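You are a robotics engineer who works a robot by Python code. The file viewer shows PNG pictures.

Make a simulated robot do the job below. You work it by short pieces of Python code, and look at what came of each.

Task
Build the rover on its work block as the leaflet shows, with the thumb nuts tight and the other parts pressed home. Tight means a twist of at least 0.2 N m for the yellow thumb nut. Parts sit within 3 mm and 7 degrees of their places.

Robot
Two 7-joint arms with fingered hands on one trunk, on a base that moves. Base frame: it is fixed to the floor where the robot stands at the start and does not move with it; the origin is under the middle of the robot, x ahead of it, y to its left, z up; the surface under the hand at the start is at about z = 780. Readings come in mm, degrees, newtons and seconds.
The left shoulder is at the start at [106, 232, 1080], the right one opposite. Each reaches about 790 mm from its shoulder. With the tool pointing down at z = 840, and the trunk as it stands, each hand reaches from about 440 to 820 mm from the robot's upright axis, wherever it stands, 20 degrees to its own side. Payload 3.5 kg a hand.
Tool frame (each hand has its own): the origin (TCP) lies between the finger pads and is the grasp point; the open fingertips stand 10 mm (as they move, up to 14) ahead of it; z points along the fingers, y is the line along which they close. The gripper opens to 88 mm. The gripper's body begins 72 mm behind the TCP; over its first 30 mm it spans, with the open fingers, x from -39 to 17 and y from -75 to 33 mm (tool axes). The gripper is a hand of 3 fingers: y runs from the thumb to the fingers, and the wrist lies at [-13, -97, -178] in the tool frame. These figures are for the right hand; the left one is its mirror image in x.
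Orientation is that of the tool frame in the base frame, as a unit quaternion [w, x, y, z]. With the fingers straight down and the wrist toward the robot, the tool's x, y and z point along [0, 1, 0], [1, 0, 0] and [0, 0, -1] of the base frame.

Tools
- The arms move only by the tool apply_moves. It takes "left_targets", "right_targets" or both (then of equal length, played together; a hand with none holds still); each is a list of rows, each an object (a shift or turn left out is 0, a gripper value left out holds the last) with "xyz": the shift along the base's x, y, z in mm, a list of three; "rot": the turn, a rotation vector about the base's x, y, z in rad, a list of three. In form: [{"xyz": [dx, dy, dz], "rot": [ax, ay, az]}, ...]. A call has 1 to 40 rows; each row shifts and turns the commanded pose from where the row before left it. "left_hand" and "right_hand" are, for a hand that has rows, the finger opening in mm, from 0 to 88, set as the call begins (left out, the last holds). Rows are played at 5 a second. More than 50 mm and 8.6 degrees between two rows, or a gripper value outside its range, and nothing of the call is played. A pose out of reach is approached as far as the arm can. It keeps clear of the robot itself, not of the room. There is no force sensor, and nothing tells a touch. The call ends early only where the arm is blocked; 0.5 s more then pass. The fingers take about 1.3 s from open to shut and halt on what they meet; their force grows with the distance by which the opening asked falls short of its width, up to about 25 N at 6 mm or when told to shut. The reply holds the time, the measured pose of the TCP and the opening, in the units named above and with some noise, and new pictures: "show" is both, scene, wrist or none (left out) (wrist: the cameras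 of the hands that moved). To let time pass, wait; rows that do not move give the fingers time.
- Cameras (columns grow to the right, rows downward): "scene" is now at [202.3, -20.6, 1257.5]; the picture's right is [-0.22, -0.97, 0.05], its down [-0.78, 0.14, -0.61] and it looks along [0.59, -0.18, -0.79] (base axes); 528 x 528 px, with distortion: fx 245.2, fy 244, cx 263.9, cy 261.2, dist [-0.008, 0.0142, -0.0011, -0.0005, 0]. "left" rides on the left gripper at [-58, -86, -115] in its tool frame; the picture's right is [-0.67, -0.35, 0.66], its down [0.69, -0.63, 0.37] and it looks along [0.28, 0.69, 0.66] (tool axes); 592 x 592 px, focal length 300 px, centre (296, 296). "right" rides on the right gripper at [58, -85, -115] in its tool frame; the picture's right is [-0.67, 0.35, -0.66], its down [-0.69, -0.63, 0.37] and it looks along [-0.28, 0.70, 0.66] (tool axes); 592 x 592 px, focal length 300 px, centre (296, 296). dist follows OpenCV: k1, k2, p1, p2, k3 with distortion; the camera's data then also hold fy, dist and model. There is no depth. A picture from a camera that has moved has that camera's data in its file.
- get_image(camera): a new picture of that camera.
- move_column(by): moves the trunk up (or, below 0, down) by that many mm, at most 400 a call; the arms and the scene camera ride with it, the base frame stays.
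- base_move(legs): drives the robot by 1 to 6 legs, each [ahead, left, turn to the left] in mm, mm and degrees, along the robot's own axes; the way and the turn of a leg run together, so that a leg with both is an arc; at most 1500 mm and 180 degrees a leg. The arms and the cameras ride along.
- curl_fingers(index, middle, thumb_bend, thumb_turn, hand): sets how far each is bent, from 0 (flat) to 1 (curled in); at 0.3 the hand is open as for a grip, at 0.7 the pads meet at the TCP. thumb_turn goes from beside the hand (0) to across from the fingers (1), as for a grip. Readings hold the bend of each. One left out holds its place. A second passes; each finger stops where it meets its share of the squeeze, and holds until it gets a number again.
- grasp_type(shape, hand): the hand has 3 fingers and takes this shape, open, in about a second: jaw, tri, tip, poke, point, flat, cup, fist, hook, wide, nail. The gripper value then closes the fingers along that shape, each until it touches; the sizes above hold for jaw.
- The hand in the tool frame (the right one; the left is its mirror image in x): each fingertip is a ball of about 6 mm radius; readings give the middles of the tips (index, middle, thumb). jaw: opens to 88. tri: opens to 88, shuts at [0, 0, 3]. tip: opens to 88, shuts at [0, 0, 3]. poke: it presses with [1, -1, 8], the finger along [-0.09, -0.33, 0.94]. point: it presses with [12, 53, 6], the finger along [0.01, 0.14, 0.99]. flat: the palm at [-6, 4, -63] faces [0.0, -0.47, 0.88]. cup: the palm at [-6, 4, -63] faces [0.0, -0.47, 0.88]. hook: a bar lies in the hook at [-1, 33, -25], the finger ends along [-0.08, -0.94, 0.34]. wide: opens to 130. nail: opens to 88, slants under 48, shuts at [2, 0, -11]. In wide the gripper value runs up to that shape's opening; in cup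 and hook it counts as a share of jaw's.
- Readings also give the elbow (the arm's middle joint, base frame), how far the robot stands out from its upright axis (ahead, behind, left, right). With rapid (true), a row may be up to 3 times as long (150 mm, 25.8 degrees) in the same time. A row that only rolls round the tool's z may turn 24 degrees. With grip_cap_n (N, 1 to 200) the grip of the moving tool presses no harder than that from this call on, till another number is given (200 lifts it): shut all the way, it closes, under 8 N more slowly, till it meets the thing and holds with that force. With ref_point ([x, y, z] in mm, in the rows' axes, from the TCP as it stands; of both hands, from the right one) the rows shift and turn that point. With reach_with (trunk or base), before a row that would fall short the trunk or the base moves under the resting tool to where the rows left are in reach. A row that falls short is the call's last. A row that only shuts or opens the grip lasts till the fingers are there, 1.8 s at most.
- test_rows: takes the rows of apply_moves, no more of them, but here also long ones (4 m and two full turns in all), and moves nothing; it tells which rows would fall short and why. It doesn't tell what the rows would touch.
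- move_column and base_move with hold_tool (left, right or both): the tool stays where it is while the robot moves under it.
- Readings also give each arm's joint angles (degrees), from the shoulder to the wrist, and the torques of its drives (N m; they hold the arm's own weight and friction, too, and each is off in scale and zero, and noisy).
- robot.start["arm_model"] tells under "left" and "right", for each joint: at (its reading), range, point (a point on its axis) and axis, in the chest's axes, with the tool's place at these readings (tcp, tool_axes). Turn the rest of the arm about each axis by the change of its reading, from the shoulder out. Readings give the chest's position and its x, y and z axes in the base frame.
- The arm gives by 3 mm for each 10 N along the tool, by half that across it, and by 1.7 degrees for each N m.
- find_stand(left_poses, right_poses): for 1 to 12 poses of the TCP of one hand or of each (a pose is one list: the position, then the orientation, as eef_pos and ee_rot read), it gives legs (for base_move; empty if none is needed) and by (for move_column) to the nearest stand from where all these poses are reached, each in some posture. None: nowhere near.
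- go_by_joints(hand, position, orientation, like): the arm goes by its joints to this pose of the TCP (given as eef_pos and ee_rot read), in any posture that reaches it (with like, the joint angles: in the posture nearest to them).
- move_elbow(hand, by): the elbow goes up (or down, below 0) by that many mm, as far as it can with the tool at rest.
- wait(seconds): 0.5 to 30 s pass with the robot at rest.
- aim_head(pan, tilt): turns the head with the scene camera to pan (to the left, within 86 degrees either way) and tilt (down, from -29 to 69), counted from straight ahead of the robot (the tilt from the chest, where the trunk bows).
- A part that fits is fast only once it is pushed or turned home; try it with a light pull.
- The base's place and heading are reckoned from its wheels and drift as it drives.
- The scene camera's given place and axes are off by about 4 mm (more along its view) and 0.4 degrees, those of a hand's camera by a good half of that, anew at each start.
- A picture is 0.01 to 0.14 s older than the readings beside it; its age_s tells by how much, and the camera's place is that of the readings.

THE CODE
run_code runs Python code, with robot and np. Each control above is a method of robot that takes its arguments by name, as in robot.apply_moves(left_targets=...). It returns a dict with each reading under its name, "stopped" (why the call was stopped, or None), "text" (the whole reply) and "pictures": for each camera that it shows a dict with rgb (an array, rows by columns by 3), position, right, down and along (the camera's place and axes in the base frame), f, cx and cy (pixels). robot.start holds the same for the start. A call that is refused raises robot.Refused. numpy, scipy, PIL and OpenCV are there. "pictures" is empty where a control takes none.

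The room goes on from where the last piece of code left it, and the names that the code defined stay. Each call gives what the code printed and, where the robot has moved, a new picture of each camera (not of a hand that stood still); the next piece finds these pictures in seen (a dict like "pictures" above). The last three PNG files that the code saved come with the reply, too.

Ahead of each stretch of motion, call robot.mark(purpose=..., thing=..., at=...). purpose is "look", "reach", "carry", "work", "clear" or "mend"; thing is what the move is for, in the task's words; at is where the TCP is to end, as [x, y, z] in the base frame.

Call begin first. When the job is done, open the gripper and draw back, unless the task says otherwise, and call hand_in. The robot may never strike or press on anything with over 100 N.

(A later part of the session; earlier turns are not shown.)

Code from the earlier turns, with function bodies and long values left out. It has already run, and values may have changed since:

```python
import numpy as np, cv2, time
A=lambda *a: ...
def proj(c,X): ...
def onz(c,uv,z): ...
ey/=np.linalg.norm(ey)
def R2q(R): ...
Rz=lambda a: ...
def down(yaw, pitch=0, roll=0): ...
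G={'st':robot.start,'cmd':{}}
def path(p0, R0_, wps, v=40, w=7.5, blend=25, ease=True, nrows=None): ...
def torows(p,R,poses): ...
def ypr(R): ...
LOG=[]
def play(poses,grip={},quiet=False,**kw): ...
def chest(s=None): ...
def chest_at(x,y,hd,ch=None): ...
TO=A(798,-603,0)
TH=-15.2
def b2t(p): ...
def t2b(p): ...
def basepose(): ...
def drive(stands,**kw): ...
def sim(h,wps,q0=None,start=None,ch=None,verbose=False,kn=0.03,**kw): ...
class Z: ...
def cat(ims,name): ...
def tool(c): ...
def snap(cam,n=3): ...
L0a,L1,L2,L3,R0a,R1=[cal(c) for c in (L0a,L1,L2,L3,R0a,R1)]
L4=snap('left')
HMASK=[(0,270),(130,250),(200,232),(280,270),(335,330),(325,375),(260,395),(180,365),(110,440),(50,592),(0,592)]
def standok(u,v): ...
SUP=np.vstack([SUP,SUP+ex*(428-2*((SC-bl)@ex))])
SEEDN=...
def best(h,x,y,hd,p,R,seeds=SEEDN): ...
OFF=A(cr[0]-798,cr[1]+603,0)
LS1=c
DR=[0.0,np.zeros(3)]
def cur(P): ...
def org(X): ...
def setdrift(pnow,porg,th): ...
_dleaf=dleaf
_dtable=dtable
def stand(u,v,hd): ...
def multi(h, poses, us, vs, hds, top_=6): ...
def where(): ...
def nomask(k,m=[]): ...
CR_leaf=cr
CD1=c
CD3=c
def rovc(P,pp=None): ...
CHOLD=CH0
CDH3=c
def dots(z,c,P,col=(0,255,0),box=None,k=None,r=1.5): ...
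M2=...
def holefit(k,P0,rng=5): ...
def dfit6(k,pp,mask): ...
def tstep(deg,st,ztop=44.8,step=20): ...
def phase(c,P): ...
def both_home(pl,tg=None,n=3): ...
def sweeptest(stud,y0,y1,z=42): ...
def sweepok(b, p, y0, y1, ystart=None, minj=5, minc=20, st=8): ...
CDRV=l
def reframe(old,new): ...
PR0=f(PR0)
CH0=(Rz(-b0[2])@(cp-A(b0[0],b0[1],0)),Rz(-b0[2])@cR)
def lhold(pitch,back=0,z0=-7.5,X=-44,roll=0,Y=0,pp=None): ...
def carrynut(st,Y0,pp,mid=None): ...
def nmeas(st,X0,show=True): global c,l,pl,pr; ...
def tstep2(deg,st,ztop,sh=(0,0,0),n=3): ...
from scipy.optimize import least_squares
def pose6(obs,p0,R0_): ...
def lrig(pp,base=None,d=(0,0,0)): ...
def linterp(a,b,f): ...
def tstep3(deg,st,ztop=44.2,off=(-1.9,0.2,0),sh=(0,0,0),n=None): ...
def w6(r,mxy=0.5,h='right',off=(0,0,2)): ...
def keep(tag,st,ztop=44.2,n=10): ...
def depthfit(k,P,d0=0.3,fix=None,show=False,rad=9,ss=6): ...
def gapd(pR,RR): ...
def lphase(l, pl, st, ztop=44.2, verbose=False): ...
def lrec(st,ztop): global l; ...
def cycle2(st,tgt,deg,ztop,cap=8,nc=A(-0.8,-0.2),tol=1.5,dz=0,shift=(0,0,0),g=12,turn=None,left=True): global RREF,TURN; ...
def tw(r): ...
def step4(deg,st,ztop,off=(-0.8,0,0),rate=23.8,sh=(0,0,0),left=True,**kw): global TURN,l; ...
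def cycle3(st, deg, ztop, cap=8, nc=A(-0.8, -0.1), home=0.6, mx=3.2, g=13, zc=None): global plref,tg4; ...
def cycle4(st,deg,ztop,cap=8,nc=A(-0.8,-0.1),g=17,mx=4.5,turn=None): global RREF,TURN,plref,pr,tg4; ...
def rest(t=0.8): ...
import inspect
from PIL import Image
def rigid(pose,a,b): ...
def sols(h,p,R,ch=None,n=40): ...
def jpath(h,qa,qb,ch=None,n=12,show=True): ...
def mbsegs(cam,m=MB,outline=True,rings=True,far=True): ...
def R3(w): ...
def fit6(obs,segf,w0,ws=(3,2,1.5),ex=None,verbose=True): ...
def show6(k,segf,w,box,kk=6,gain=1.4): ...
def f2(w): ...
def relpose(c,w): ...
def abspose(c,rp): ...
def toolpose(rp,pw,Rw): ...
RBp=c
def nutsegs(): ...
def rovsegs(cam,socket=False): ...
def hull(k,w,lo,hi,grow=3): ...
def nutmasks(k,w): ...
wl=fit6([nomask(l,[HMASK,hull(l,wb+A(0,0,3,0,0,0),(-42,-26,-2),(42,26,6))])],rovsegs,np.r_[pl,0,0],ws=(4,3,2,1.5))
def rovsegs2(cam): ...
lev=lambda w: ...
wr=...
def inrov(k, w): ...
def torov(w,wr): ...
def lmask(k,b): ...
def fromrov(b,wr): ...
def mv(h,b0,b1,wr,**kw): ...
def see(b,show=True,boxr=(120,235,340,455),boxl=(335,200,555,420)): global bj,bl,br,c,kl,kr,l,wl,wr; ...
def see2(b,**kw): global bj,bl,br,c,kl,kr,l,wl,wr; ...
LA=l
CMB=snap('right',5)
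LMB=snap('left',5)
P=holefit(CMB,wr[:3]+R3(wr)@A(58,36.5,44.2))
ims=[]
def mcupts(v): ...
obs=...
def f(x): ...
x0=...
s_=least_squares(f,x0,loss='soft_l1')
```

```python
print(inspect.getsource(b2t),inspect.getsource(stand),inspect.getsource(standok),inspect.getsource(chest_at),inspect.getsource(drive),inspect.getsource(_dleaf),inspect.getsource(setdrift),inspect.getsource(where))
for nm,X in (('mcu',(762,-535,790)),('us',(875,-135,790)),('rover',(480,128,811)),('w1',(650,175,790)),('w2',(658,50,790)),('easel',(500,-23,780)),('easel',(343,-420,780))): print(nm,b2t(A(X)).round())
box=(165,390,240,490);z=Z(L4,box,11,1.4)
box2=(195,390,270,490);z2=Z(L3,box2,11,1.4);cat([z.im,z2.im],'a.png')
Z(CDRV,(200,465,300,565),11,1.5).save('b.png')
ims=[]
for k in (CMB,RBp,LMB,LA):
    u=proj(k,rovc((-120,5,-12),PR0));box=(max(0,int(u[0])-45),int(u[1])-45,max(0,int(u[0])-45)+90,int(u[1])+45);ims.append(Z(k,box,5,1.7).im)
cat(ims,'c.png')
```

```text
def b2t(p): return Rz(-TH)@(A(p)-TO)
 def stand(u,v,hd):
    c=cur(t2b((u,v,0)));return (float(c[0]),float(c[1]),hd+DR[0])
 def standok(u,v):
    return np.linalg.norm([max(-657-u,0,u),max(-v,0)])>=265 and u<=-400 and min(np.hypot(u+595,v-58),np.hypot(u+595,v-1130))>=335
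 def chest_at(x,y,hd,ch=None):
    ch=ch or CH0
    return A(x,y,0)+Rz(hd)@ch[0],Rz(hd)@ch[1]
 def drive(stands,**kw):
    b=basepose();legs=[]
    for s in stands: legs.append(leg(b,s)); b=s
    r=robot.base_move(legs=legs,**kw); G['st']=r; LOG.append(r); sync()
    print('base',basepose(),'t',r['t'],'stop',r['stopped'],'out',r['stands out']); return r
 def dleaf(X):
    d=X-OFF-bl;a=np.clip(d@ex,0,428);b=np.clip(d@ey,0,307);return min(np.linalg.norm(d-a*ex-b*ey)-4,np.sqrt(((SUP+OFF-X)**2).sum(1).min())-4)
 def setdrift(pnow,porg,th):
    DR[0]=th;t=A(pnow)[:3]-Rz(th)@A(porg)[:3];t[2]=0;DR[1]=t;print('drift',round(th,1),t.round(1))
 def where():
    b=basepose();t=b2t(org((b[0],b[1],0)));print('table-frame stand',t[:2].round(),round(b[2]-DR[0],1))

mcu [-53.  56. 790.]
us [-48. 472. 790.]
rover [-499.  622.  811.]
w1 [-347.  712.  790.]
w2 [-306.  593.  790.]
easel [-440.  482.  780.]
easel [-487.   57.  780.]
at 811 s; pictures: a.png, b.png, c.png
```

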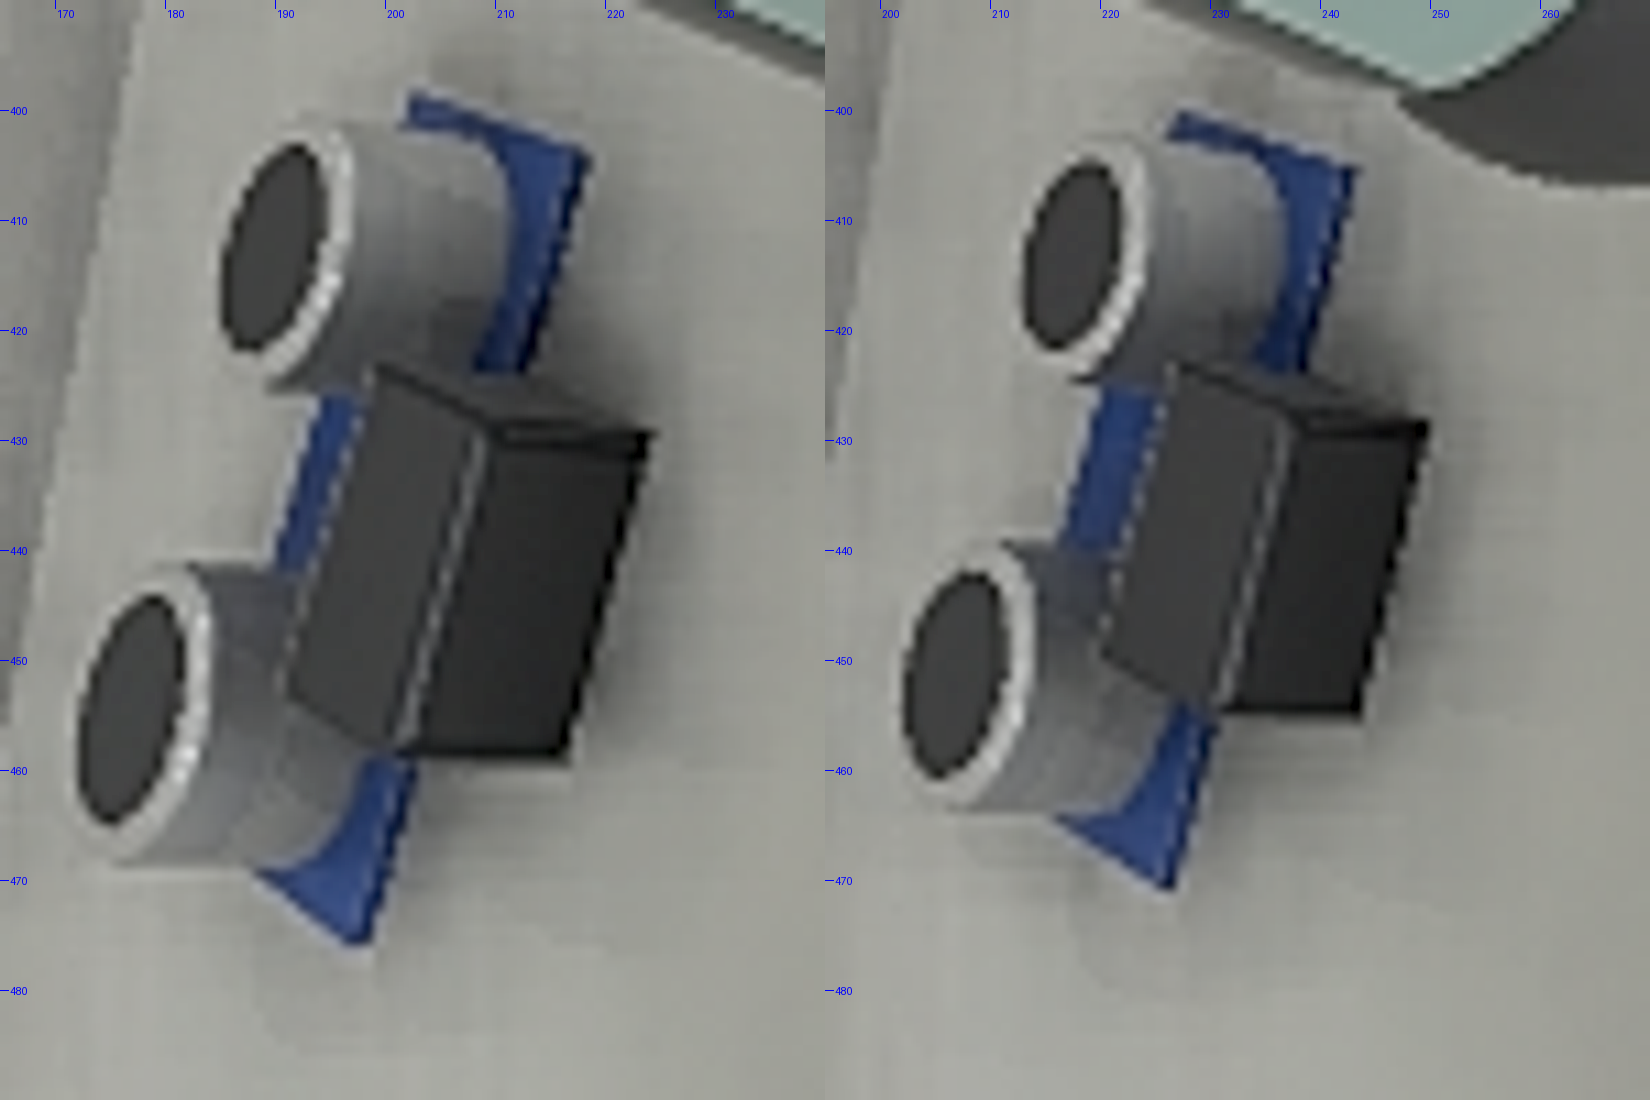

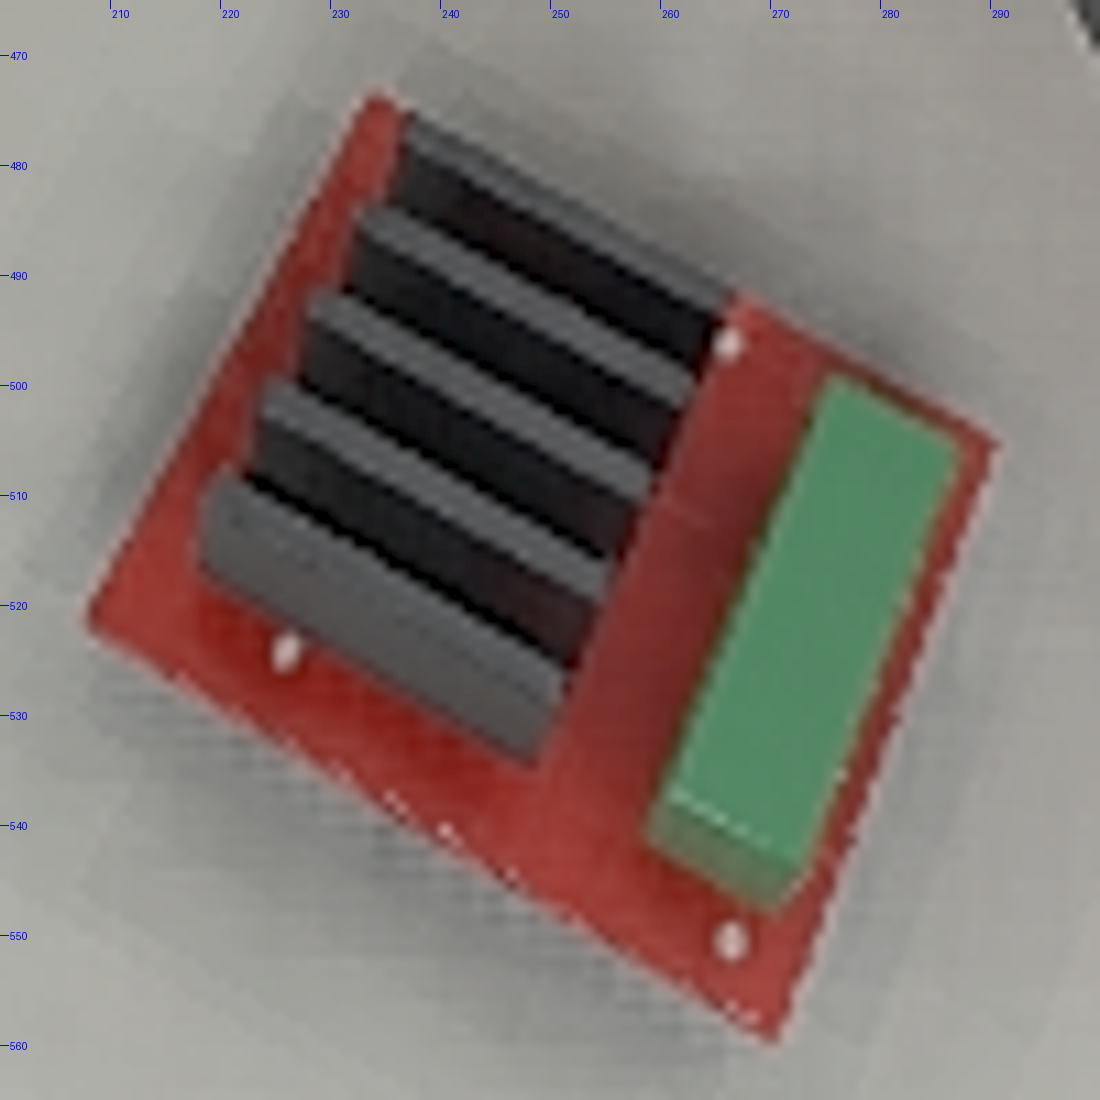

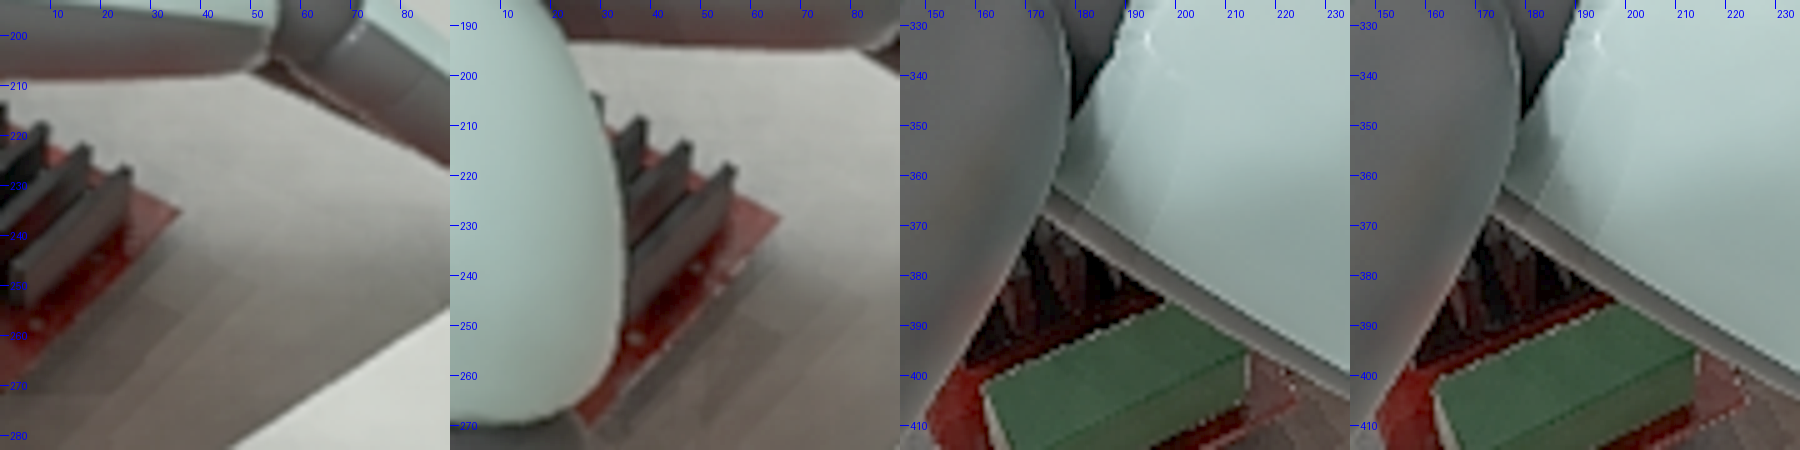

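```python
print(TH,TO)
def drvpts(v):
    a,b,zb,hx,hy0,hy1,zh,gx,gy0,gy1,zg=v
    return {'bff':(a,b,zb),'bnf':(a,-b,zb),'bnr':(-a,-b,zb),'bfr':(-a,b,zb),'hff':(hx,hy1,zh),'hnf':(hx,hy0,zh),'hfr':(-hx,hy1,zh),'hnr':(-hx,hy0,zh),'hfr0':(-hx,hy1,zb),'hnr0':(-hx,hy0,zb),'hff0':(hx,hy1,zb),
     'gff':(gx,gy1,zg),'gnf':(gx,gy0,zg),'gnr':(-gx,gy0,zg),'gfr':(-gx,gy1,zg),'gfr0':(-gx,gy1,zb),'gnr0':(-gx,gy0,zb),'gnf0':(gx,gy0,zb)}
obs=[(CDRV,{'bff':(234,473),'bnf':(290.8,505.3),'bnr':(270.2,560),'bfr':(207.5,521.7),'hff':(237.2,475),'hnf':(266.5,491.8),'hfr':(220,507.5),'hnr':(251.2,528),'hfr0':(218,516),'hnr0':(248,535),'gff':(275.7,498.5),'gnf':(287.5,505.5),'gnr':(272.5,543.5),'gfr':(260.5,537),'gfr0':(258.5,541.7),'gnr0':(270.5,548)}),
(CMB,{'bff':(36.5,235.3),'hff':(26.3,226.5),'hnf':(4.8,246.7),'hff0':(25.8,236)}),
(LMB,{'bnf':(224.5,404.5),'gnf':(214.7,395.7),'gfr':(161.5,402),'gnf0':(213.7,406)})]
def f(x):
    o=[];P=drvpts(x[:11]);w=x[11:14]
    for i,(k,U) in enumerate(obs):
        d=x[14+3*(i-1):17+3*(i-1)] if i else 0
        for n,u in U.items(): o.append(proj(k,A(w[0],w[1],779)+d+Rz(w[2])@A(P[n]))-A(u))
    return np.r_[np.concatenate(o),x[14:]*0.15,(x[2]-9.1)*3]
s_=least_squares(f,[14,20,9.1,10,-2,18,21,9,-17,-11,17,520,320,-95]+[0]*6,loss='soft_l1');print('driver',s_.x.round(1),np.abs(s_.fun).max().round(1));DRV=s_.x[:11].copy();WDRV=s_.x[11:14].copy()
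def uspts(v):
    a,z0,z1,t,tf,ty,tz,px,py,pz=v
    return {'btA':(t,a,z1),'bbA':(t,a,z0),'bbB':(t,-a,z0),'btB':(t,-a,z1),'dA':(tf,ty,tz),'dB':(tf,-ty,tz),'ptA':(px,py,pz),'ptB':(px,-py,pz),'pbA':(px,py,0),'pbB':(px,-py,0),'qA':(0,py,0),'qB':(0,-py,0)}
obs=[(L4,{'btA':(202.2,398.3),'bbA':(217.7,403.5),'bbB':(196.5,476),'dA':(189.8,412.4),'dB':(177,454.5),'ptA':(199,423),'ptB':(191,453),'pbA':(209,428.7),'pbB':(201.3,458.8),'qA':(224.3,429.2),'qB':(216.3,459)}),
(L3,{'btA':(227,400),'bbA':(243,405.2),'bbB':(225.3,470.8),'dA':(217.5,413.2),'dB':(206.7,451.3),'ptA':(227,422.7),'ptB':(220,449.3),'pbA':(237.3,427.7),'pbB':(230.7,454.7),'qA':(250,428.2),'qB':(243.6,455)}),
(CDH3,{'dB':(49,168),'dA':(53.8,185),'bbB':(36,167),'bbA':(43.8,196.5),'btA':(63.7,198),'pbB':(25.5,169.3),'pbA':(29.5,181),'qA':(28,186)})]
def Rus(az): # sensor lying on its back, its top toward azimuth az
    X=A(0,0,1);Z_=A(np.cos(np.radians(az)),np.sin(np.radians(az)),0);return np.stack([X,np.cross(Z_,X),Z_],1)
def f(x):
    o=[];P=uspts(x[:10])
    for i,(k,U) in enumerate(obs):
        w=x[10+3*i:13+3*i]
        for n,u in U.items(): o.append(proj(k,A(w[0],w[1],779.5)+Rus(w[2])@A(P[n]))-A(u))
    return np.concatenate(o)
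q=onz(CDH3,(28,186),780)
s_=least_squares(f,[21,10,30,1.6,13,12,20,12,9,12,860,-125,-32,860,-125,-32,q[0],q[1],-30],loss='soft_l1');print('us',s_.x.round(1),np.abs(s_.fun).max().round(1));USD=s_.x[:10].copy();print(s_.fun.round(1))
```

```text
-15.2 [ 798. -603.    0.]
driver [ 14.   19.7   9.1   9.4  -4.   15.7  21.7   9.7 -17.8 -10.4  17.8 523.7 321.  -84.4  -1.9   0.9  -3.2  -0.4   0.4   0.3] 1.2
us [  21.9   13.    33.5    1.1   13.2   12.7   23.6   10.9    8.5   12.5  859.7 -112.1  -30.6  861.2 -111.6  -30.7  891.9  -74.1  -28.2] 0.8
[-0.  -0.3 -0.  -0.3  0.8  0.1 -0.2  0.  -0.3  0.1  0.1  0.4 -0.4 -0.4  0.5 -0.5 -0.4  0.1 -0.1  0.3  0.   0.1 -0.2 -0.1 -0.5 -0.4  0.4 -0.3 -0.
 -0.1  0.2 -0.1  0.   0.4  0.1  0.   0.3 -0.2 -0.1  0.2 -0.1  0.4 -0.2  0.1 -0.1  0.5 -0.1  0.2 -0.   0.   0.3 -0.5 -0.3 -0.5  0.3  0.  -0.5 -0.
  0.3  0.2]
at 811 s; pictures: none, as the robot has not moved
```

```python
print(CH0,CHOLD,SEEDN)
CHHI=CH0;CH0=CHOLD
RR=Rz(PR0[3])
def hand(z,y):
    z=A(z)/np.linalg.norm(z);y=A(y)-z*(z@A(y));y/=np.linalg.norm(y);return np.stack([np.cross(y,z),y,z],1)
mcu_place=(rovc((18.6,-4.8,62),PR0),down(PR0[3]+180))
drv_pick=(A(523.7,321,798),down(-84.4+90));drv_place=(rovc((-17,0,62),PR0),down(PR0[3]+90))
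def us_place(ph): a=np.radians(ph);return rovc((61,0,58),PR0),RR@hand((-np.cos(a),0,-np.sin(a)),(0,1,0))
print('MCU+driver');res=multi(['right','left','left'],[mcu_place,drv_pick,drv_place],[-930,-980],[450,525,600,675,750],[-45,-30,-15,0,15])
print('US place');res=multi('right',[us_place(15)],[-930,-1000,-1070],[450,525,600,675,750,825],[-45,-30,-15,0,15],top_=10)
```

```text
(array([   2.1 ,   -3.58, 1183.4 ]), array([[ 0.99, -0.  ,  0.11],
       [ 0.  ,  1.  , -0.  ],
       [-0.11,  0.  ,  0.99]])) (array([  49. ,    1. , 1067.5]), array([[ 0.97,  0.  ,  0.24],
       [ 0.  ,  1.  ,  0.  ],
       [-0.24,  0.  ,  0.97]])) [array([ 60.,  90., -30., 100., 110., -60.,  50.]), array([  90.,   50.,  -70.,  100.,  100., -100.,  130.]), array([ 60.,  60., -20.,  80.,  20., -60.,   0.]), array([  70.,   80.,  -70.,   80.,  140., -100.,  -60.]), array([ 30.,  20.,   0.,  90.,  20., -90., 100.]), array([ 100.,  110., -110.,   90.,  140., -100., -100.]), array([  40.,   40.,    0.,   90.,   60., -110., -100.])]
MCU+driver
Traceback (most recent call last):
  File "code62", line 11, in best
    c=clear(h,p,R,W);sc_=selfclear(h,p,R,W,x,y,hd);m=jm(h,q);score=min(m,c.min()+8,sc_,40)
  File "code154", line 12, in clear
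    return A(min(_dleaf(c)-r for c,r in S[1:]),min(16-b2t(c)[0]-r for c,r in S),min(_dtable(c)-r for c,r in S[3:]))
             ~~~^^^^^^^^^^^^^^^^^^^^^^^^^^^^^^
  File "code154", line 12, in <genexpr>
    return A(min(_dleaf(c)-r for c,r in S[1:]),min(16-b2t(c)[0]-r for c,r in S),min(_dtable(c)-r for c,r in S[3:]))
                 ~~~~~~^^^
  File "code60", line 7, in dleaf
    d=X-OFF-bl;a=np.clip(d@ex,0,428);b=np.clip(d@ey,0,307);return min(np.linalg.norm(d-a*ex-b*ey)-4,np.sqrt(((SUP+OFF-X)**2).sum(1).min())-4)
      ~~~~~^~~
ValueError: operands could not be broadcast together with shapes (3,) (6,)
at 811 s; pictures: none, as the robot has not moved
```

```python
print(OFF,ey,SUP.shape,SUP.min(0),SUP.max(0))
_EBL=A(500,-23,781);_EX=A(343,-420,781)-_EBL;_EX/=np.linalg.norm(_EX);_EY=A(658,-82,1035)-_EBL;_EY-=_EX*(_EX@_EY);_EY/=np.linalg.norm(_EY);_ESUP=SUP+OFF
def _dleaf(X):
    d=X-_EBL;a=np.clip(d@_EX,0,428);b=np.clip(d@_EY,0,307);return min(np.linalg.norm(d-a*_EX-b*_EY)-4,np.sqrt(((_ESUP-X)**2).sum(1).min())-4)
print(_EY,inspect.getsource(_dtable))
s=snap('scene',3);z=Z(s,(300,170,528,350),5,1.2)
dots(z,s,A([cur(_EBL+a*_EX+b*_EY) for a in (0,214,428) for b in (0,150,307)]),(255,0,0),box=(300,170),k=5,r=3);dots(z,s,A([cur(x) for x in _ESUP[::7]]),(0,0,255),box=(300,170),k=5,r=1);z.save('a.png')
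print('MCU+driver');res=multi(['right','left','left'],[mcu_place,drv_pick,drv_place],[-930,-980],[450,525,600,675,750],[-45,-30,-15,0,15])
print('US place');res=multi('right',[us_place(15)],[-930,-1000,-1070],[450,525,600,675,750,825],[-45,-30,-15,0,15],top_=10)
```

```text
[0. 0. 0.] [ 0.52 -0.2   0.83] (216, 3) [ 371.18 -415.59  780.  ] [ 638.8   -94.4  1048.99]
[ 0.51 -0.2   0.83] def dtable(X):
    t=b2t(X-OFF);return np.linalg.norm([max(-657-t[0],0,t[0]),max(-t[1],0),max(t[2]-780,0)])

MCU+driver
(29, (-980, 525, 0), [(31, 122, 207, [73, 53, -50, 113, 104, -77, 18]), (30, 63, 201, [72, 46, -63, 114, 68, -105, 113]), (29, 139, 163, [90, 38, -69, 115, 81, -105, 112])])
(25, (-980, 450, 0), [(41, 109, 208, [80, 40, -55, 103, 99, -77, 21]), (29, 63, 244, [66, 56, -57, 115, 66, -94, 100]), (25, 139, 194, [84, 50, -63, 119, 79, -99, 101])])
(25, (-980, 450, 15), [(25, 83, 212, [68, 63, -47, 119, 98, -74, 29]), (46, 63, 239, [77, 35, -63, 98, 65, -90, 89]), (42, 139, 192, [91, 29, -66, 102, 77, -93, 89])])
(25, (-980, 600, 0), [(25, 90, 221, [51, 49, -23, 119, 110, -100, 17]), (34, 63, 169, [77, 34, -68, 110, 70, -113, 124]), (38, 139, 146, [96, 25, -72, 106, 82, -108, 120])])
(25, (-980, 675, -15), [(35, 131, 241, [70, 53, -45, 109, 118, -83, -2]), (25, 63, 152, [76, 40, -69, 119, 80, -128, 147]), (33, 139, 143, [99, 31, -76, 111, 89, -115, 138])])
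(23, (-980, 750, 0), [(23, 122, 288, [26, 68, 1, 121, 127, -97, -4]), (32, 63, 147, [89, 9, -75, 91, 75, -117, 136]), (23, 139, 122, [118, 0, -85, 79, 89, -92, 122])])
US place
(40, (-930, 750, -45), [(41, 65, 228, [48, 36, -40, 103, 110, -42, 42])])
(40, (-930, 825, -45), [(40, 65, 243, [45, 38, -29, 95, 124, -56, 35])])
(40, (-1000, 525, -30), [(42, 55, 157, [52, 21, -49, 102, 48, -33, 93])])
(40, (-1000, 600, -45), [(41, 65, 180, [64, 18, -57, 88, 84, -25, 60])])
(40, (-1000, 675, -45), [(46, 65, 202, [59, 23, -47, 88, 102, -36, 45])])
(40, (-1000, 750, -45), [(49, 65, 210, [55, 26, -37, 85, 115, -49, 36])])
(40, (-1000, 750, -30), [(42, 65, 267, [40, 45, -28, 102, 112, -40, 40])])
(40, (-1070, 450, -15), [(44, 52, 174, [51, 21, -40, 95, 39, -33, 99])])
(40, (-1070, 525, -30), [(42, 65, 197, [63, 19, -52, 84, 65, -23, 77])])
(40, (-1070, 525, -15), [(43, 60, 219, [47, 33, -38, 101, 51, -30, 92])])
at 811 s; pictures: a.png
```

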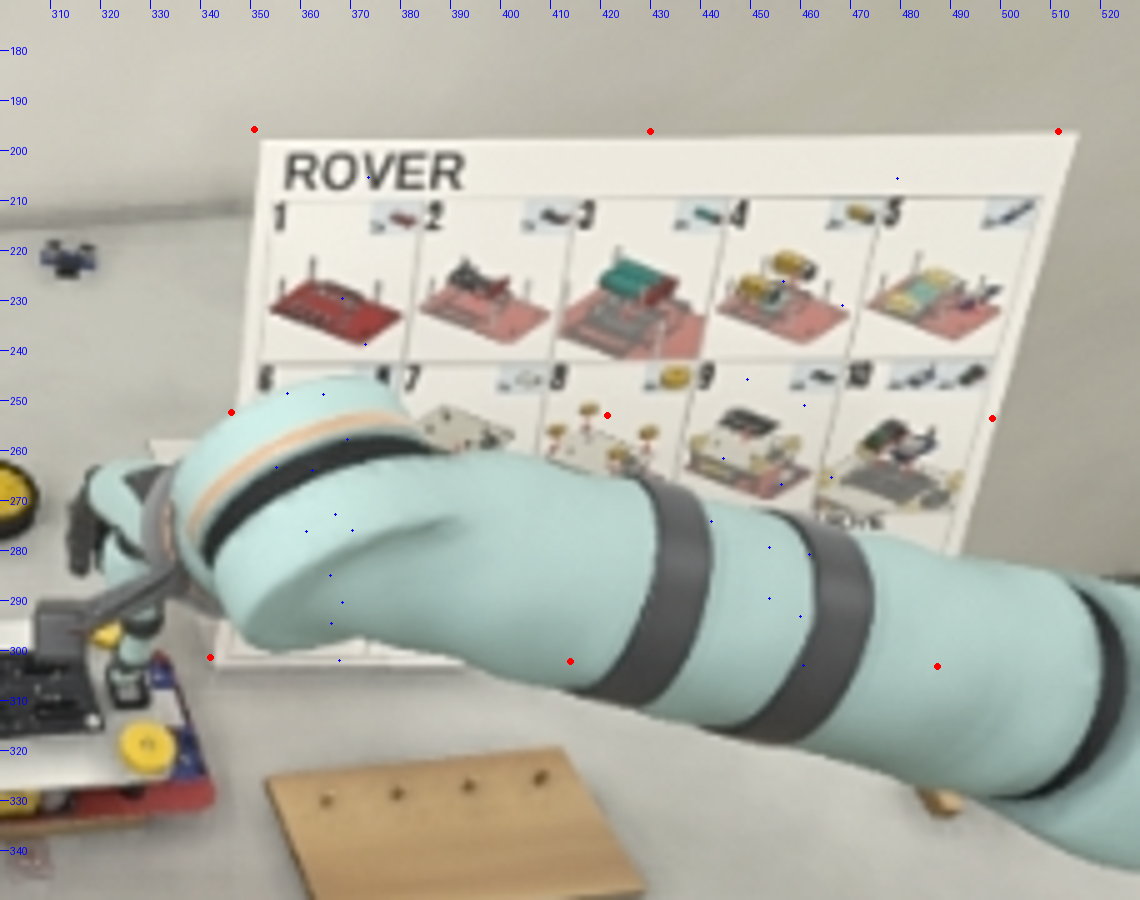

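```python
def viastand(P,yaw,rep_,true_):
    b=A(rep_);l_=Rz(-b[2])@(A(P)-A(b[0],b[1],0));s=stand(*true_);return A(s[0],s[1],0)+Rz(s[2])@l_,yaw-b[2]+s[2]
PM,YM=viastand((816.6,-480.3,780),195.5,(141.8,-733.2,73.8),(-659,-336,70.7));print(PM,YM,b2t(org(PM)))
mcu_pick=(PM+Rz(YM)@A(0,-4.8,18.5),down(YM-180))
res=multi('right',[mcu_pick,(mcu_pick[0]+A(0,0,70),mcu_pick[1])],[-900,-850,-800,-750,-700],[-100,-150,-200,-250,-300,-350],[20,35,50,65],top_=16)
```

```text
[ 843.83 -435.79  780.  ] 198.25164933233282 [-52.2   52.73 780.  ]
(34, (-900, -150, 35), [(39, 26, 328, [68, 58, -41, 41, 77, -60, 37]), (44, 26, 337, [73, 63, -41, 46, 81, -70, 40])])
(34, (-900, -150, 50), [(56, 26, 362, [40, 84, -36, 58, 88, -52, 43]), (57, 26, 363, [44, 90, -34, 62, 94, -60, 44])])
(34, (-900, -200, 50), [(48, 26, 355, [51, 76, -37, 50, 83, -57, 43]), (52, 26, 360, [55, 81, -36, 54, 88, -66, 45])])
(34, (-900, -200, 65), [(46, 26, 362, [30, 101, -59, 58, 118, -30, 32]), (38, 26, 374, [39, 109, -65, 61, 124, -37, 31])])
(34, (-900, -250, 50), [(35, 26, 343, [62, 67, -39, 37, 79, -59, 39]), (40, 26, 350, [66, 72, -38, 42, 82, -68, 43])])
(34, (-900, -250, 65), [(47, 26, 365, [32, 91, -42, 49, 103, -44, 39]), (48, 26, 361, [35, 99, -43, 53, 109, -50, 40])])
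(34, (-900, -300, 65), [(34, 26, 359, [45, 81, -36, 36, 92, -53, 37]), (39, 26, 363, [47, 87, -34, 41, 95, -62, 41])])
(34, (-850, -200, 35), [(53, 26, 327, [68, 58, -46, 55, 71, -66, 55]), (57, 26, 336, [73, 63, -45, 59, 78, -75, 57])])
(34, (-850, -200, 50), [(63, 26, 362, [44, 84, -39, 71, 79, -57, 62]), (57, 26, 362, [48, 90, -38, 74, 87, -65, 61])])
(34, (-850, -250, 35), [(37, 26, 306, [76, 48, -46, 39, 69, -64, 49]), (42, 26, 317, [81, 52, -46, 44, 74, -74, 53])])
(34, (-850, -250, 50), [(60, 26, 354, [53, 76, -41, 62, 76, -62, 61]), (63, 26, 359, [58, 81, -40, 65, 83, -71, 61])])
(34, (-850, -250, 65), [(46, 26, 361, [25, 101, -45, 70, 92, -38, 61]), (37, 26, 376, [30, 110, -48, 73, 104, -42, 56])])
(34, (-850, -300, 50), [(47, 26, 341, [63, 66, -43, 49, 74, -64, 57]), (52, 26, 348, [68, 71, -42, 54, 79, -73, 58])])
(34, (-850, -300, 65), [(56, 26, 365, [34, 91, -39, 62, 87, -50, 61]), (49, 26, 361, [36, 98, -37, 65, 95, -57, 59])])
(34, (-850, -350, 65), [(48, 26, 360, [46, 81, -38, 50, 82, -58, 57]), (52, 26, 362, [49, 87, -36, 54, 87, -67, 58])])
(34, (-800, -250, 35), [(60, 26, 320, [70, 55, -49, 62, 68, -72, 68]), (63, 26, 329, [76, 59, -49, 65, 75, -80, 70])])
at 811 s; pictures: none, as the robot has not moved
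```

```python
seen_=[]
for r in LOG:
    if 'chest position' not in r: continue
    b=r['robot x, y, heading'];cp,cR=chest(r);l_=Rz(-b[2])@(cp-A(b[0],b[1],0));pt=np.degrees(np.arcsin((Rz(-b[2])@cR)[0,2]))
    if not any(abs(l_[2]-s_[2])<12 for s_ in seen_): seen_.append(l_);print(r['t'],l_.round(),round(pt,1),r['trunk travel left (down, up)'],r['stands out'])
# farthest left-hand pick done so far
best_=[]
for r in LOG:
    if 'left_eef_pos' in r and r['left_eef_pos'][2]<810:
        b=r['robot x, y, heading'];best_.append((np.hypot(r['left_eef_pos'][0]-b[0],r['left_eef_pos'][1]-b[1]),r['t'],b,r['left_eef_pos'],r['left_joint angles'],r['left_ee_rot']))
print(max(best_,key=lambda x:x[0]))
PU,YU=viastand((860.4,-111.9,780),-30.6,(50.4,170.5,-56.9),(*b2t(A(48,170,0))[:2],-58));print(PU,YU,b2t(org(PU)))
RU=Rus(YU)
def uzp(psi=5,roll=0): return PU+RU@A(10.5,0,15),down(YU,psi,roll)
print('left Z');res=multi('left',[uzp()],[-922,-940],[450,500,550,600,650,700,750],[-90,-75,-60,-45,-30])
print('right Z');res=multi('right',[uzp()],[-922,-940],[600,650,700,750,800,850],[0,15,30,45,60])
us_=uzp();t=robot.find_stand(left_poses=[list(map(float,us_[0]))+R2q(us_[1])]);print(t['text'])
```

```text
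3.9 [  50.    1. 1068.] 14.2 [-150.0, 305.0] [706.0, 233.0, 477.0, 524.0]
318.5 [   6.   -1. 1184.] 6.0 [-261.0, 194.0] [651.0, 247.0, 556.0, 588.0]
(np.float64(806.6619118317166), 70.8, [127.9, 453.6, -53.7], [818.9, 37.4, 798.1], [83.6, 52.0, -71.9, 51.4, 94.3, -50.4, 26.8], [0.0, 0.968, 0.25, 0.001])
[892.48 -18.13 780.  ] -25.848350667667205 [-72.04 472.75 780.  ]
left Z
(39, (-922, 450, -75), [(43, 31, 368, [22, 104, -53, 69, 101, -18, 39])])
(39, (-922, 450, -60), [(61, 31, 360, [45, 78, -37, 63, 78, -48, 44])])
(39, (-922, 450, -45), [(40, 31, 317, [70, 52, -42, 42, 71, -54, 33])])
(39, (-922, 500, -75), [(48, 31, 367, [24, 99, -43, 69, 86, -29, 53])])
(39, (-922, 500, -60), [(58, 31, 354, [52, 73, -39, 60, 73, -52, 49])])
(39, (-922, 550, -75), [(55, 31, 368, [30, 92, -39, 68, 79, -40, 59])])
right Z
(8, (-922, 800, 30), [(34, 0, 364, [44, 96, -82, 43, 130, -25, 27])])
(8, (-940, 700, 45), [(16, 0, 362, [23, 104, -82, 50, 148, -16, 26])])
(6, (-922, 750, 45), [(6, 7, 362, [-22, 101, -37, 48, 158, -16, 12])])
(-3, (-940, 750, 30), [(40, -11, 345, [26, 66, 28, 42, 50, -64, 36])])
(-7, (-940, 650, 45), [(42, -15, 367, [44, 105, -97, 58, 113, -18, 59])])
(-9, (-922, 650, 45), [(38, -17, 372, [45, 109, -99, 65, 97, -16, 74])])
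legs: [[225.0, -375.0, 0.0], [0.0, 0.0, -15.0]]
by: -100.0
at 811 s; pictures: scene
```

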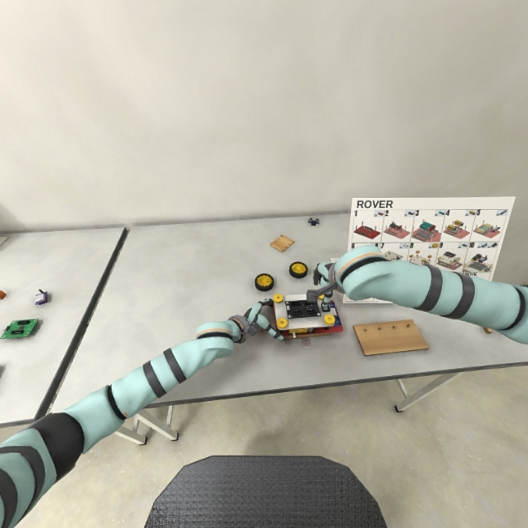

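```python
def uyp(P,R,ph,h='left',pit=0):
    a=np.radians(ph);Rt=R@hand((-np.cos(a),0,-np.sin(a)),(0,1,0));return P+R@A(9.5,0,23.6)-Rt[:,2]*3.3-Rt[:,0]*(1.5 if h=='left' else -1.5),Rt
for ph in (-10,-17,-24):
    print('left Y',ph);res=multi('left',[uyp(PU,RU,ph)],[-922],[400,450,500,550,600],[-90,-75,-60,-45],top_=3)
def wheelplace(side,al,dy=0):
    a=np.radians(al);return rovc((-29,side*(60+dy),11),PR0),RR@hand((0,-side*np.cos(a),-np.sin(a)),(side,0,0))
for al in (40,55):
    print('wheels',al);res=multi(['left','right'],[wheelplace(1,al),wheelplace(-1,al)],[-925,-990],[525,600,675,750],[-45,-30,-15,0,15],top_=4)
```

```text
left Y -10
left Y -17
left Y -24
wheels 40
(17, (-990, 750, -45), [(17, 55, 283, [56, 40, -20, 63, 147, -120, 18]), (27, 61, 114, [72, 32, -72, 117, 47, -48, -15])])
(14, (-925, 675, -45), [(14, 55, 268, [38, 53, -16, 90, 150, -110, 19]), (19, 61, 20, [56, 16, -67, 125, 41, -74, -12])])
(14, (-925, 750, -45), [(21, 54, 273, [46, 43, -20, 84, 143, -109, 23]), (14, 61, 40, [28, 7, -40, 130, 57, -90, -47])])
(13, (-990, 675, -30), [(13, 55, 254, [71, 28, -27, 44, 151, -132, 15]), (19, 61, 57, [33, 8, -41, 125, 44, -85, -35])])
wheels 55
(27, (-990, 750, -45), [(27, 71, 307, [55, 49, -27, 77, 137, -101, 8]), (33, 77, 145, [76, 29, -67, 111, 73, -58, -20])])
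(24, (-925, 675, -45), [(26, 71, 268, [35, 57, -15, 101, 138, -100, 14]), (24, 77, 51, [49, 5, -53, 120, 63, -95, -16])])
(24, (-990, 675, -30), [(26, 71, 269, [66, 34, -28, 64, 138, -117, 7]), (24, 77, 111, [45, 12, -40, 120, 63, -96, -16])])
(22, (-990, 675, -45), [(22, 71, 318, [45, 55, -17, 83, 142, -109, 9]), (38, 77, 112, [82, 18, -73, 106, 65, -58, -7])])
at 811 s; pictures: none, as the robot has not moved
```

```python
def tc(u,v,z=780): return cur(t2b((u,v,z)))
TU=TH+DR[0]   # heading of the table's u axis now
def spotposes(u,v,az,ph=10):
    R=Rus(az+TU);P=tc(u,v)-R@A(0,0,20)
    return (P+R@A(10.5,0,15),down(az+TU,5)),uyp(P,R,ph,'right')
def sc(h,st,pose):
    o=best(h,*stand(*st),*pose);return None if not o else (round(o[0]),o[4].astype(int).tolist())
Ws=[(-990,750,-45),(-990,700,-35),(-990,650,-25)]
print('work stands')
drvx_pick=(A(523.7,321,780)+Rz(-84.4)@A(0,5.8,21),down(-84.4));drvx_place=(rovc((-17,5.8,62),PR0),down(PR0[3]))
for W_ in Ws: print(W_,'mcu',sc('right',W_,mcu_place),'drvY',sc('left',W_,drv_pick),sc('left',W_,drv_place),'drvX',sc('left',W_,drvx_pick),sc('left',W_,drvx_place),'us',sc('right',W_,us_place(10)),'wh',sc('left',W_,wheelplace(1,55)),sc('right',W_,wheelplace(-1,55)))
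for (u,v) in ((-590,260),(-590,170)):
  for az in (40,55,70,85,150,170,190):
    a,b=spotposes(u,v,az)
    print((u,v,az),'L@R',sc('left',(-915,-190,48),a),'L@P',sc('left',(-925,500,-62),a),'R@W',sc('right',Ws[1],b))
```

```text
work stands
(-990, 750, -45) mcu (37, [89, 16, -52, 67, 127, -98, -26]) drvY (-5, [23, -10, 0, 134, 14, -141, 80]) (10, [108, 59, -93, 128, 98, -112, 162]) drvX (16, [19, 44, 3, 128, 93, -102, 22]) (25, [53, 58, -27, 119, 103, -89, 24]) us (40, [52, 25, -34, 85, 118, -49, 34]) wh (27, [55, 49, -27, 77, 137, -101, 8]) (33, [76, 29, -67, 111, 73, -58, -20])
(-990, 700, -35) mcu (40, [84, 26, -52, 82, 122, -91, -16]) drvY (9, [25, -8, -4, 131, 19, -141, 79]) (17, [105, 54, -89, 127, 94, -111, 154]) drvX (22, [27, 44, -4, 122, 96, -103, 15]) (29, [67, 61, -45, 115, 107, -76, 14]) us (40, [45, 36, -37, 100, 107, -33, 42]) wh (27, [62, 38, -26, 69, 137, -114, 9]) (26, [73, 32, -67, 118, 62, -63, -3])
(-990, 650, -25) mcu (40, [80, 34, -52, 93, 117, -86, -6]) drvY (17, [28, -4, -8, 127, 26, -139, 78]) (20, [94, 49, -75, 124, 92, -118, 144]) drvX (28, [49, 68, -40, 116, 101, -66, 2]) (35, [71, 54, -47, 109, 111, -80, 6]) us (34, [26, 11, -7, 110, 85, -65, 56]) wh (25, [70, 30, -30, 57, 139, -120, 5]) (21, [44, 13, -40, 123, 59, -98, -11])
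(-590, 260, 40) L@R (40, [78, 22, -66, 93, 55, -88, 89]) L@P (19, [103, 25, -96, 105, 145, -141, -117]) R@W (29, [68, 65, -63, 115, 79, -118, 131])
(-590, 260, 55) L@R (40, [80, 17, -68, 91, 57, -102, 109]) L@P (13, [104, 25, -96, 99, 151, -137, -112]) R@W (26, [33, 9, 4, 118, 34, -130, 58])
(-590, 260, 70) L@R (35, [82, 12, -69, 85, 63, -116, 128]) L@P (8, [103, 26, -96, 93, 156, -134, -106]) R@W (24, [31, 27, -3, 120, 53, -122, 58])
(-590, 260, 85) L@R (27, [83, 6, -66, 77, 69, -129, 145]) L@P (4, [102, 28, -95, 90, 160, -130, -100]) R@W (24, [30, 17, 8, 120, 55, -120, 31])
(-590, 260, 150) L@R None L@P (12, [74, 40, -62, 92, 152, -119, -56]) R@W (40, [40, 68, -25, 101, 116, -74, -36])
(-590, 260, 170) L@R None L@P (22, [62, 41, -47, 99, 142, -114, -41]) R@W (35, [44, 62, -23, 91, 129, -94, -51])
(-590, 260, 190) L@R None L@P (32, [57, 47, -44, 107, 130, -97, -34]) R@W (25, [49, 55, -22, 82, 139, -118, -58])
(-590, 170, 40) L@R (38, [78, 15, -71, 101, 56, -102, 106]) L@P (16, [103, 14, -92, 78, 146, -148, -127]) R@W (37, [61, 72, -55, 107, 72, -101, 110])
(-590, 170, 55) L@R (33, [81, 10, -72, 97, 63, -117, 127]) L@P (10, [104, 12, -94, 70, 154, -146, -121]) R@W (34, [55, 76, -50, 110, 66, -87, 91])
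(-590, 170, 70) L@R (25, [77, 2, -67, 91, 67, -136, 144]) L@P (3, [105, 11, -96, 63, 161, -142, -116]) R@W (34, [50, 79, -46, 110, 64, -73, 71])
(-590, 170, 85) L@R (7, [76, -5, -64, 82, 77, -154, 165]) L@P None R@W (35, [45, 81, -42, 109, 69, -60, 47])
(-590, 170, 150) L@R None L@P (11, [78, 21, -53, 64, 153, -137, -52]) R@W (39, [40, 65, -17, 83, 125, -87, -49])
(-590, 170, 170) L@R None L@P (22, [73, 27, -49, 74, 142, -118, -46]) R@W (28, [47, 61, -18, 71, 136, -109, -60])
(-590, 170, 190) L@R None L@P (32, [67, 33, -47, 86, 130, -100, -37]) R@W (19, [56, 56, -22, 60, 145, -130, -68])
at 811 s; pictures: none, as the robot has not moved
```

```python
CH0=CHHI
pl_,Rl_=G['cmd']['left'];pc,Rc=G['cmd']['right']
pLw=tc(-340,760,935);RLw=down(-62)
wl_=[(pl_-Rl_[:,2]*70+A(0,0,15),Rl_),(pl_-Rl_[:,2]*80+A(25,0,75),linterp((pl_,Rl_),(pl_,RLw),0.3)[1]),(pLw,RLw)]
b=basepose();pRw=A(b[0],b[1],0)+Rz(b[2])@A(400,-480,960);RRw=down(b[2]-30)
wr_=[(pRw,RRw)]
sim('left',wl_);sim('right',wr_)
psl=[(pl_+A(0,0,1.5),Rl_)]*3+path(pl_+A(0,0,1.5),Rl_,wl_,v=35,w=7.5);psr=[(pc,Rc)]*2+path(pc,Rc,wr_,v=35,w=7.5)
n=max(len(psl),len(psr));pad=lambda ps,n:ps+[ps[-1]]*(n-len(ps))
t=robot.test_rows(left_targets=torows(pl_,Rl_,pad(psl,n)),right_targets=torows(pc,Rc,pad(psr,n)));print(n,t['text'])
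```

```text
sim left rows 14 ok True clear leaf/wall/table [222. 316.  36.] jointmargin 38 q [ 76.  33. -61.  65.  94. -62.  13.] elbow [ 470.  631. 1122.]
sim right rows 11 ok True clear leaf/wall/table [129. 473. 185.] jointmargin 15 q [ 27. 112. -45. 122.  68. -53.  97.] elbow [  -6. -105. 1281.]
17 every row is in reach
left fingertips at the last pose, as now bent (base frame): [[691.0, 262.0, 935.0], [702.0, 274.0, 933.0], [642.0, 358.0, 938.0]]
right fingertips at the last pose, as now bent (base frame): [[346.0, -166.0, 957.0], [336.0, -176.0, 957.0], [298.0, -125.0, 957.0]]
at 811 s; pictures: scene
```

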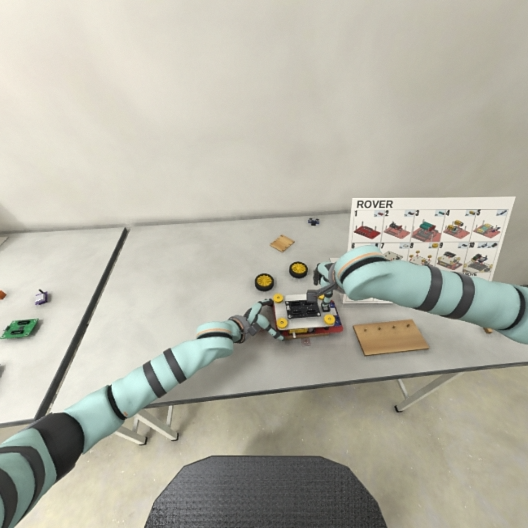

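```python
pRw=A(b[0],b[1],0)+Rz(b[2])@A(400,-560,930);RRw=down(b[2]-35)
wr_=[(pRw,RRw)];sim('right',wr_)
psr=[(pc,Rc)]*2+path(pc,Rc,wr_,v=38,w=7.5)
robot.mark(purpose='clear',thing='base plate',at=list(map(float,pLw.round(0))))
r=play({'left':psl,'right':psr},{'left':120})
s=snap('scene',3);Z(s,(220,240,400,370),6,1.2).save('a.png')
```

```text
sim right rows 13 ok True clear leaf/wall/table [122. 472. 184.] jointmargin 18 q [ 21. 110. -47. 108.  66. -42.  90.] elbow [  -5. -109. 1269.]
t=815.2 left p=[672.9 310.2 936.7] ypr=[-62.4  -0.1   0.1] err=[-1.8  1.3  1.7] rerr=[ 0.1  0.  -0.4] w=120.5 q=[80, 37, -70, 68, 98, -56, 13] stop=None
t=815.2 right p=[ 299.2 -223.   929. ] ypr=[-50.   -0.1   0.1] err=[-0.2  2.7 -1. ] rerr=[ 0.1 -0.   0.1] w=50.4 q=[25, 111, -52, 110, 65, -41, 91] stop=None
at 815 s; pictures: scene, right, left, a.png
```

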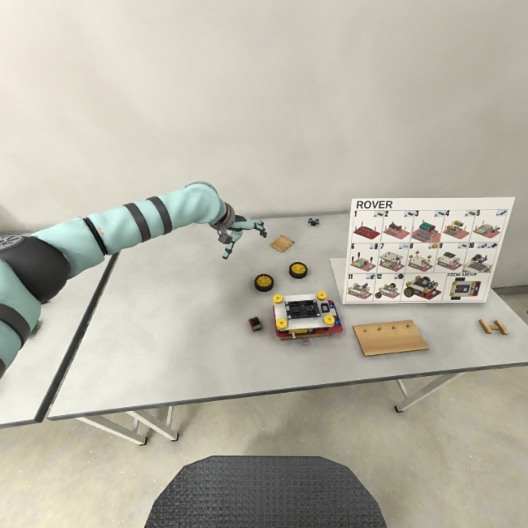

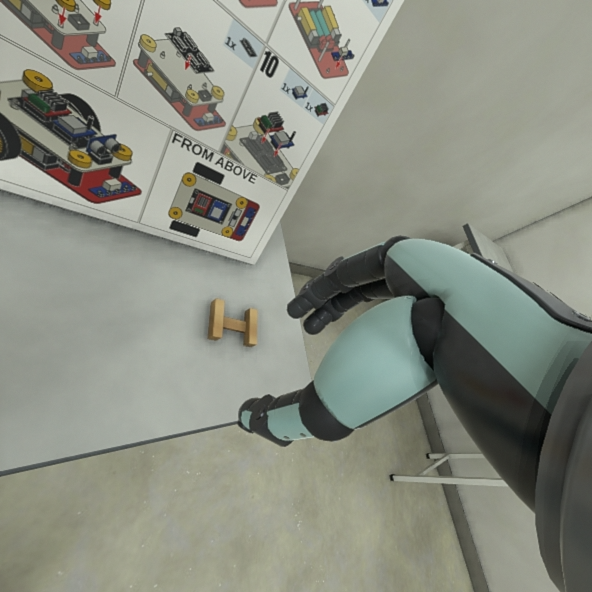

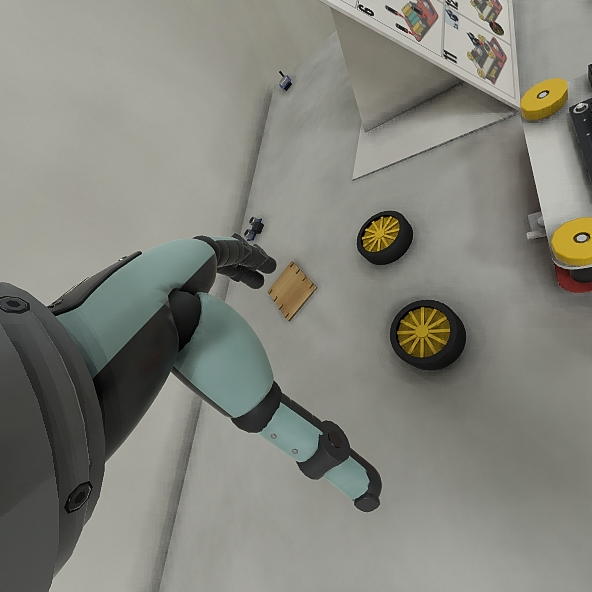

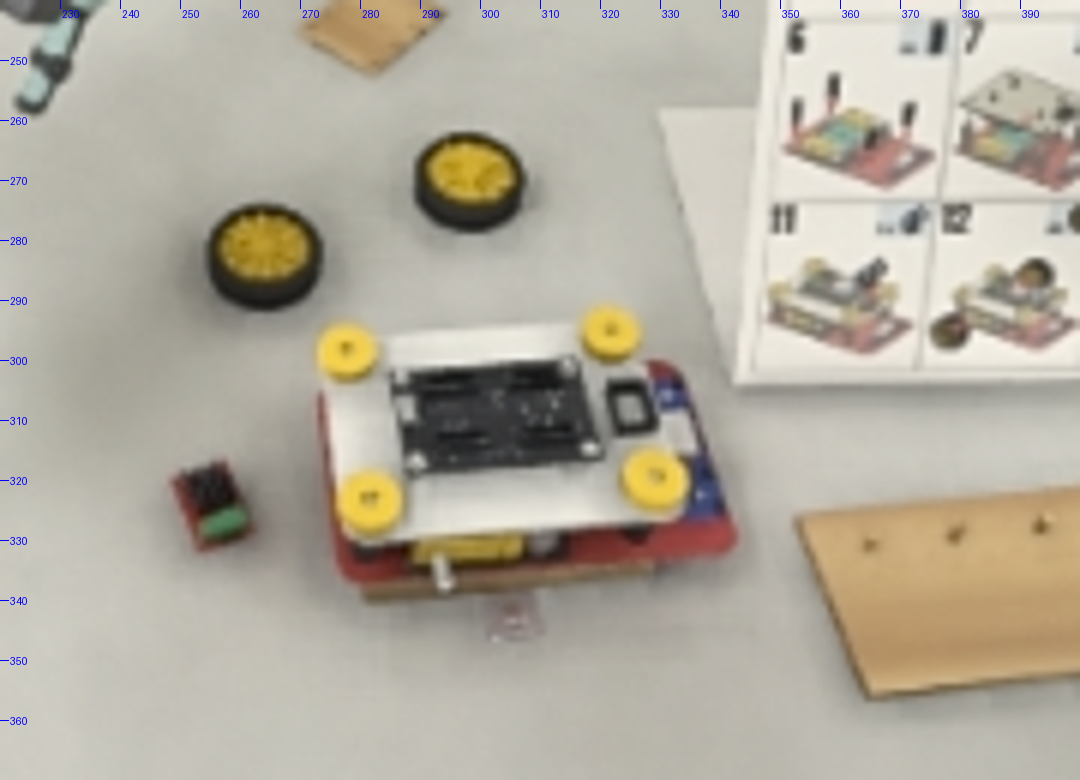

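```python
SHOME=s;LW=snap('left',5)
cat([Z(CMB,(45,410,125,480),10,1.3).im,Z(LMB,(415,415,495,485),10,1.3).im],'a.png')
Z(LW,(480,60,592,300),5,1.2).save('b.png')
wrM=fit6([nomask(CMB,[[(232,400),(255,385),(300,378),(312,360),(287,310),(330,255),(592,230),(592,592),(500,500),(330,445),(280,450)]])],rovsegs2,wr,ws=(6,4,3,2,1.5),ex=lev)
wlM=fit6([nomask(LMB,[HMASK])],rovsegs,wl,ws=(4,3,2,1.5))
```

```text
fit [497.12 202.03 811.46 -99.45  -0.03   0.03] n 66 / 80 med 0.25 sd [0.07 0.05 0.13 0.05 0.07 0.07]
fit [ 499.28  204.09  809.46 -100.07    0.03   -0.26] n 74 / 112 med 0.21 sd [0.08 0.11 0.07 0.06 0.05 0.06]
at 815 s; pictures: a.png, b.png
```

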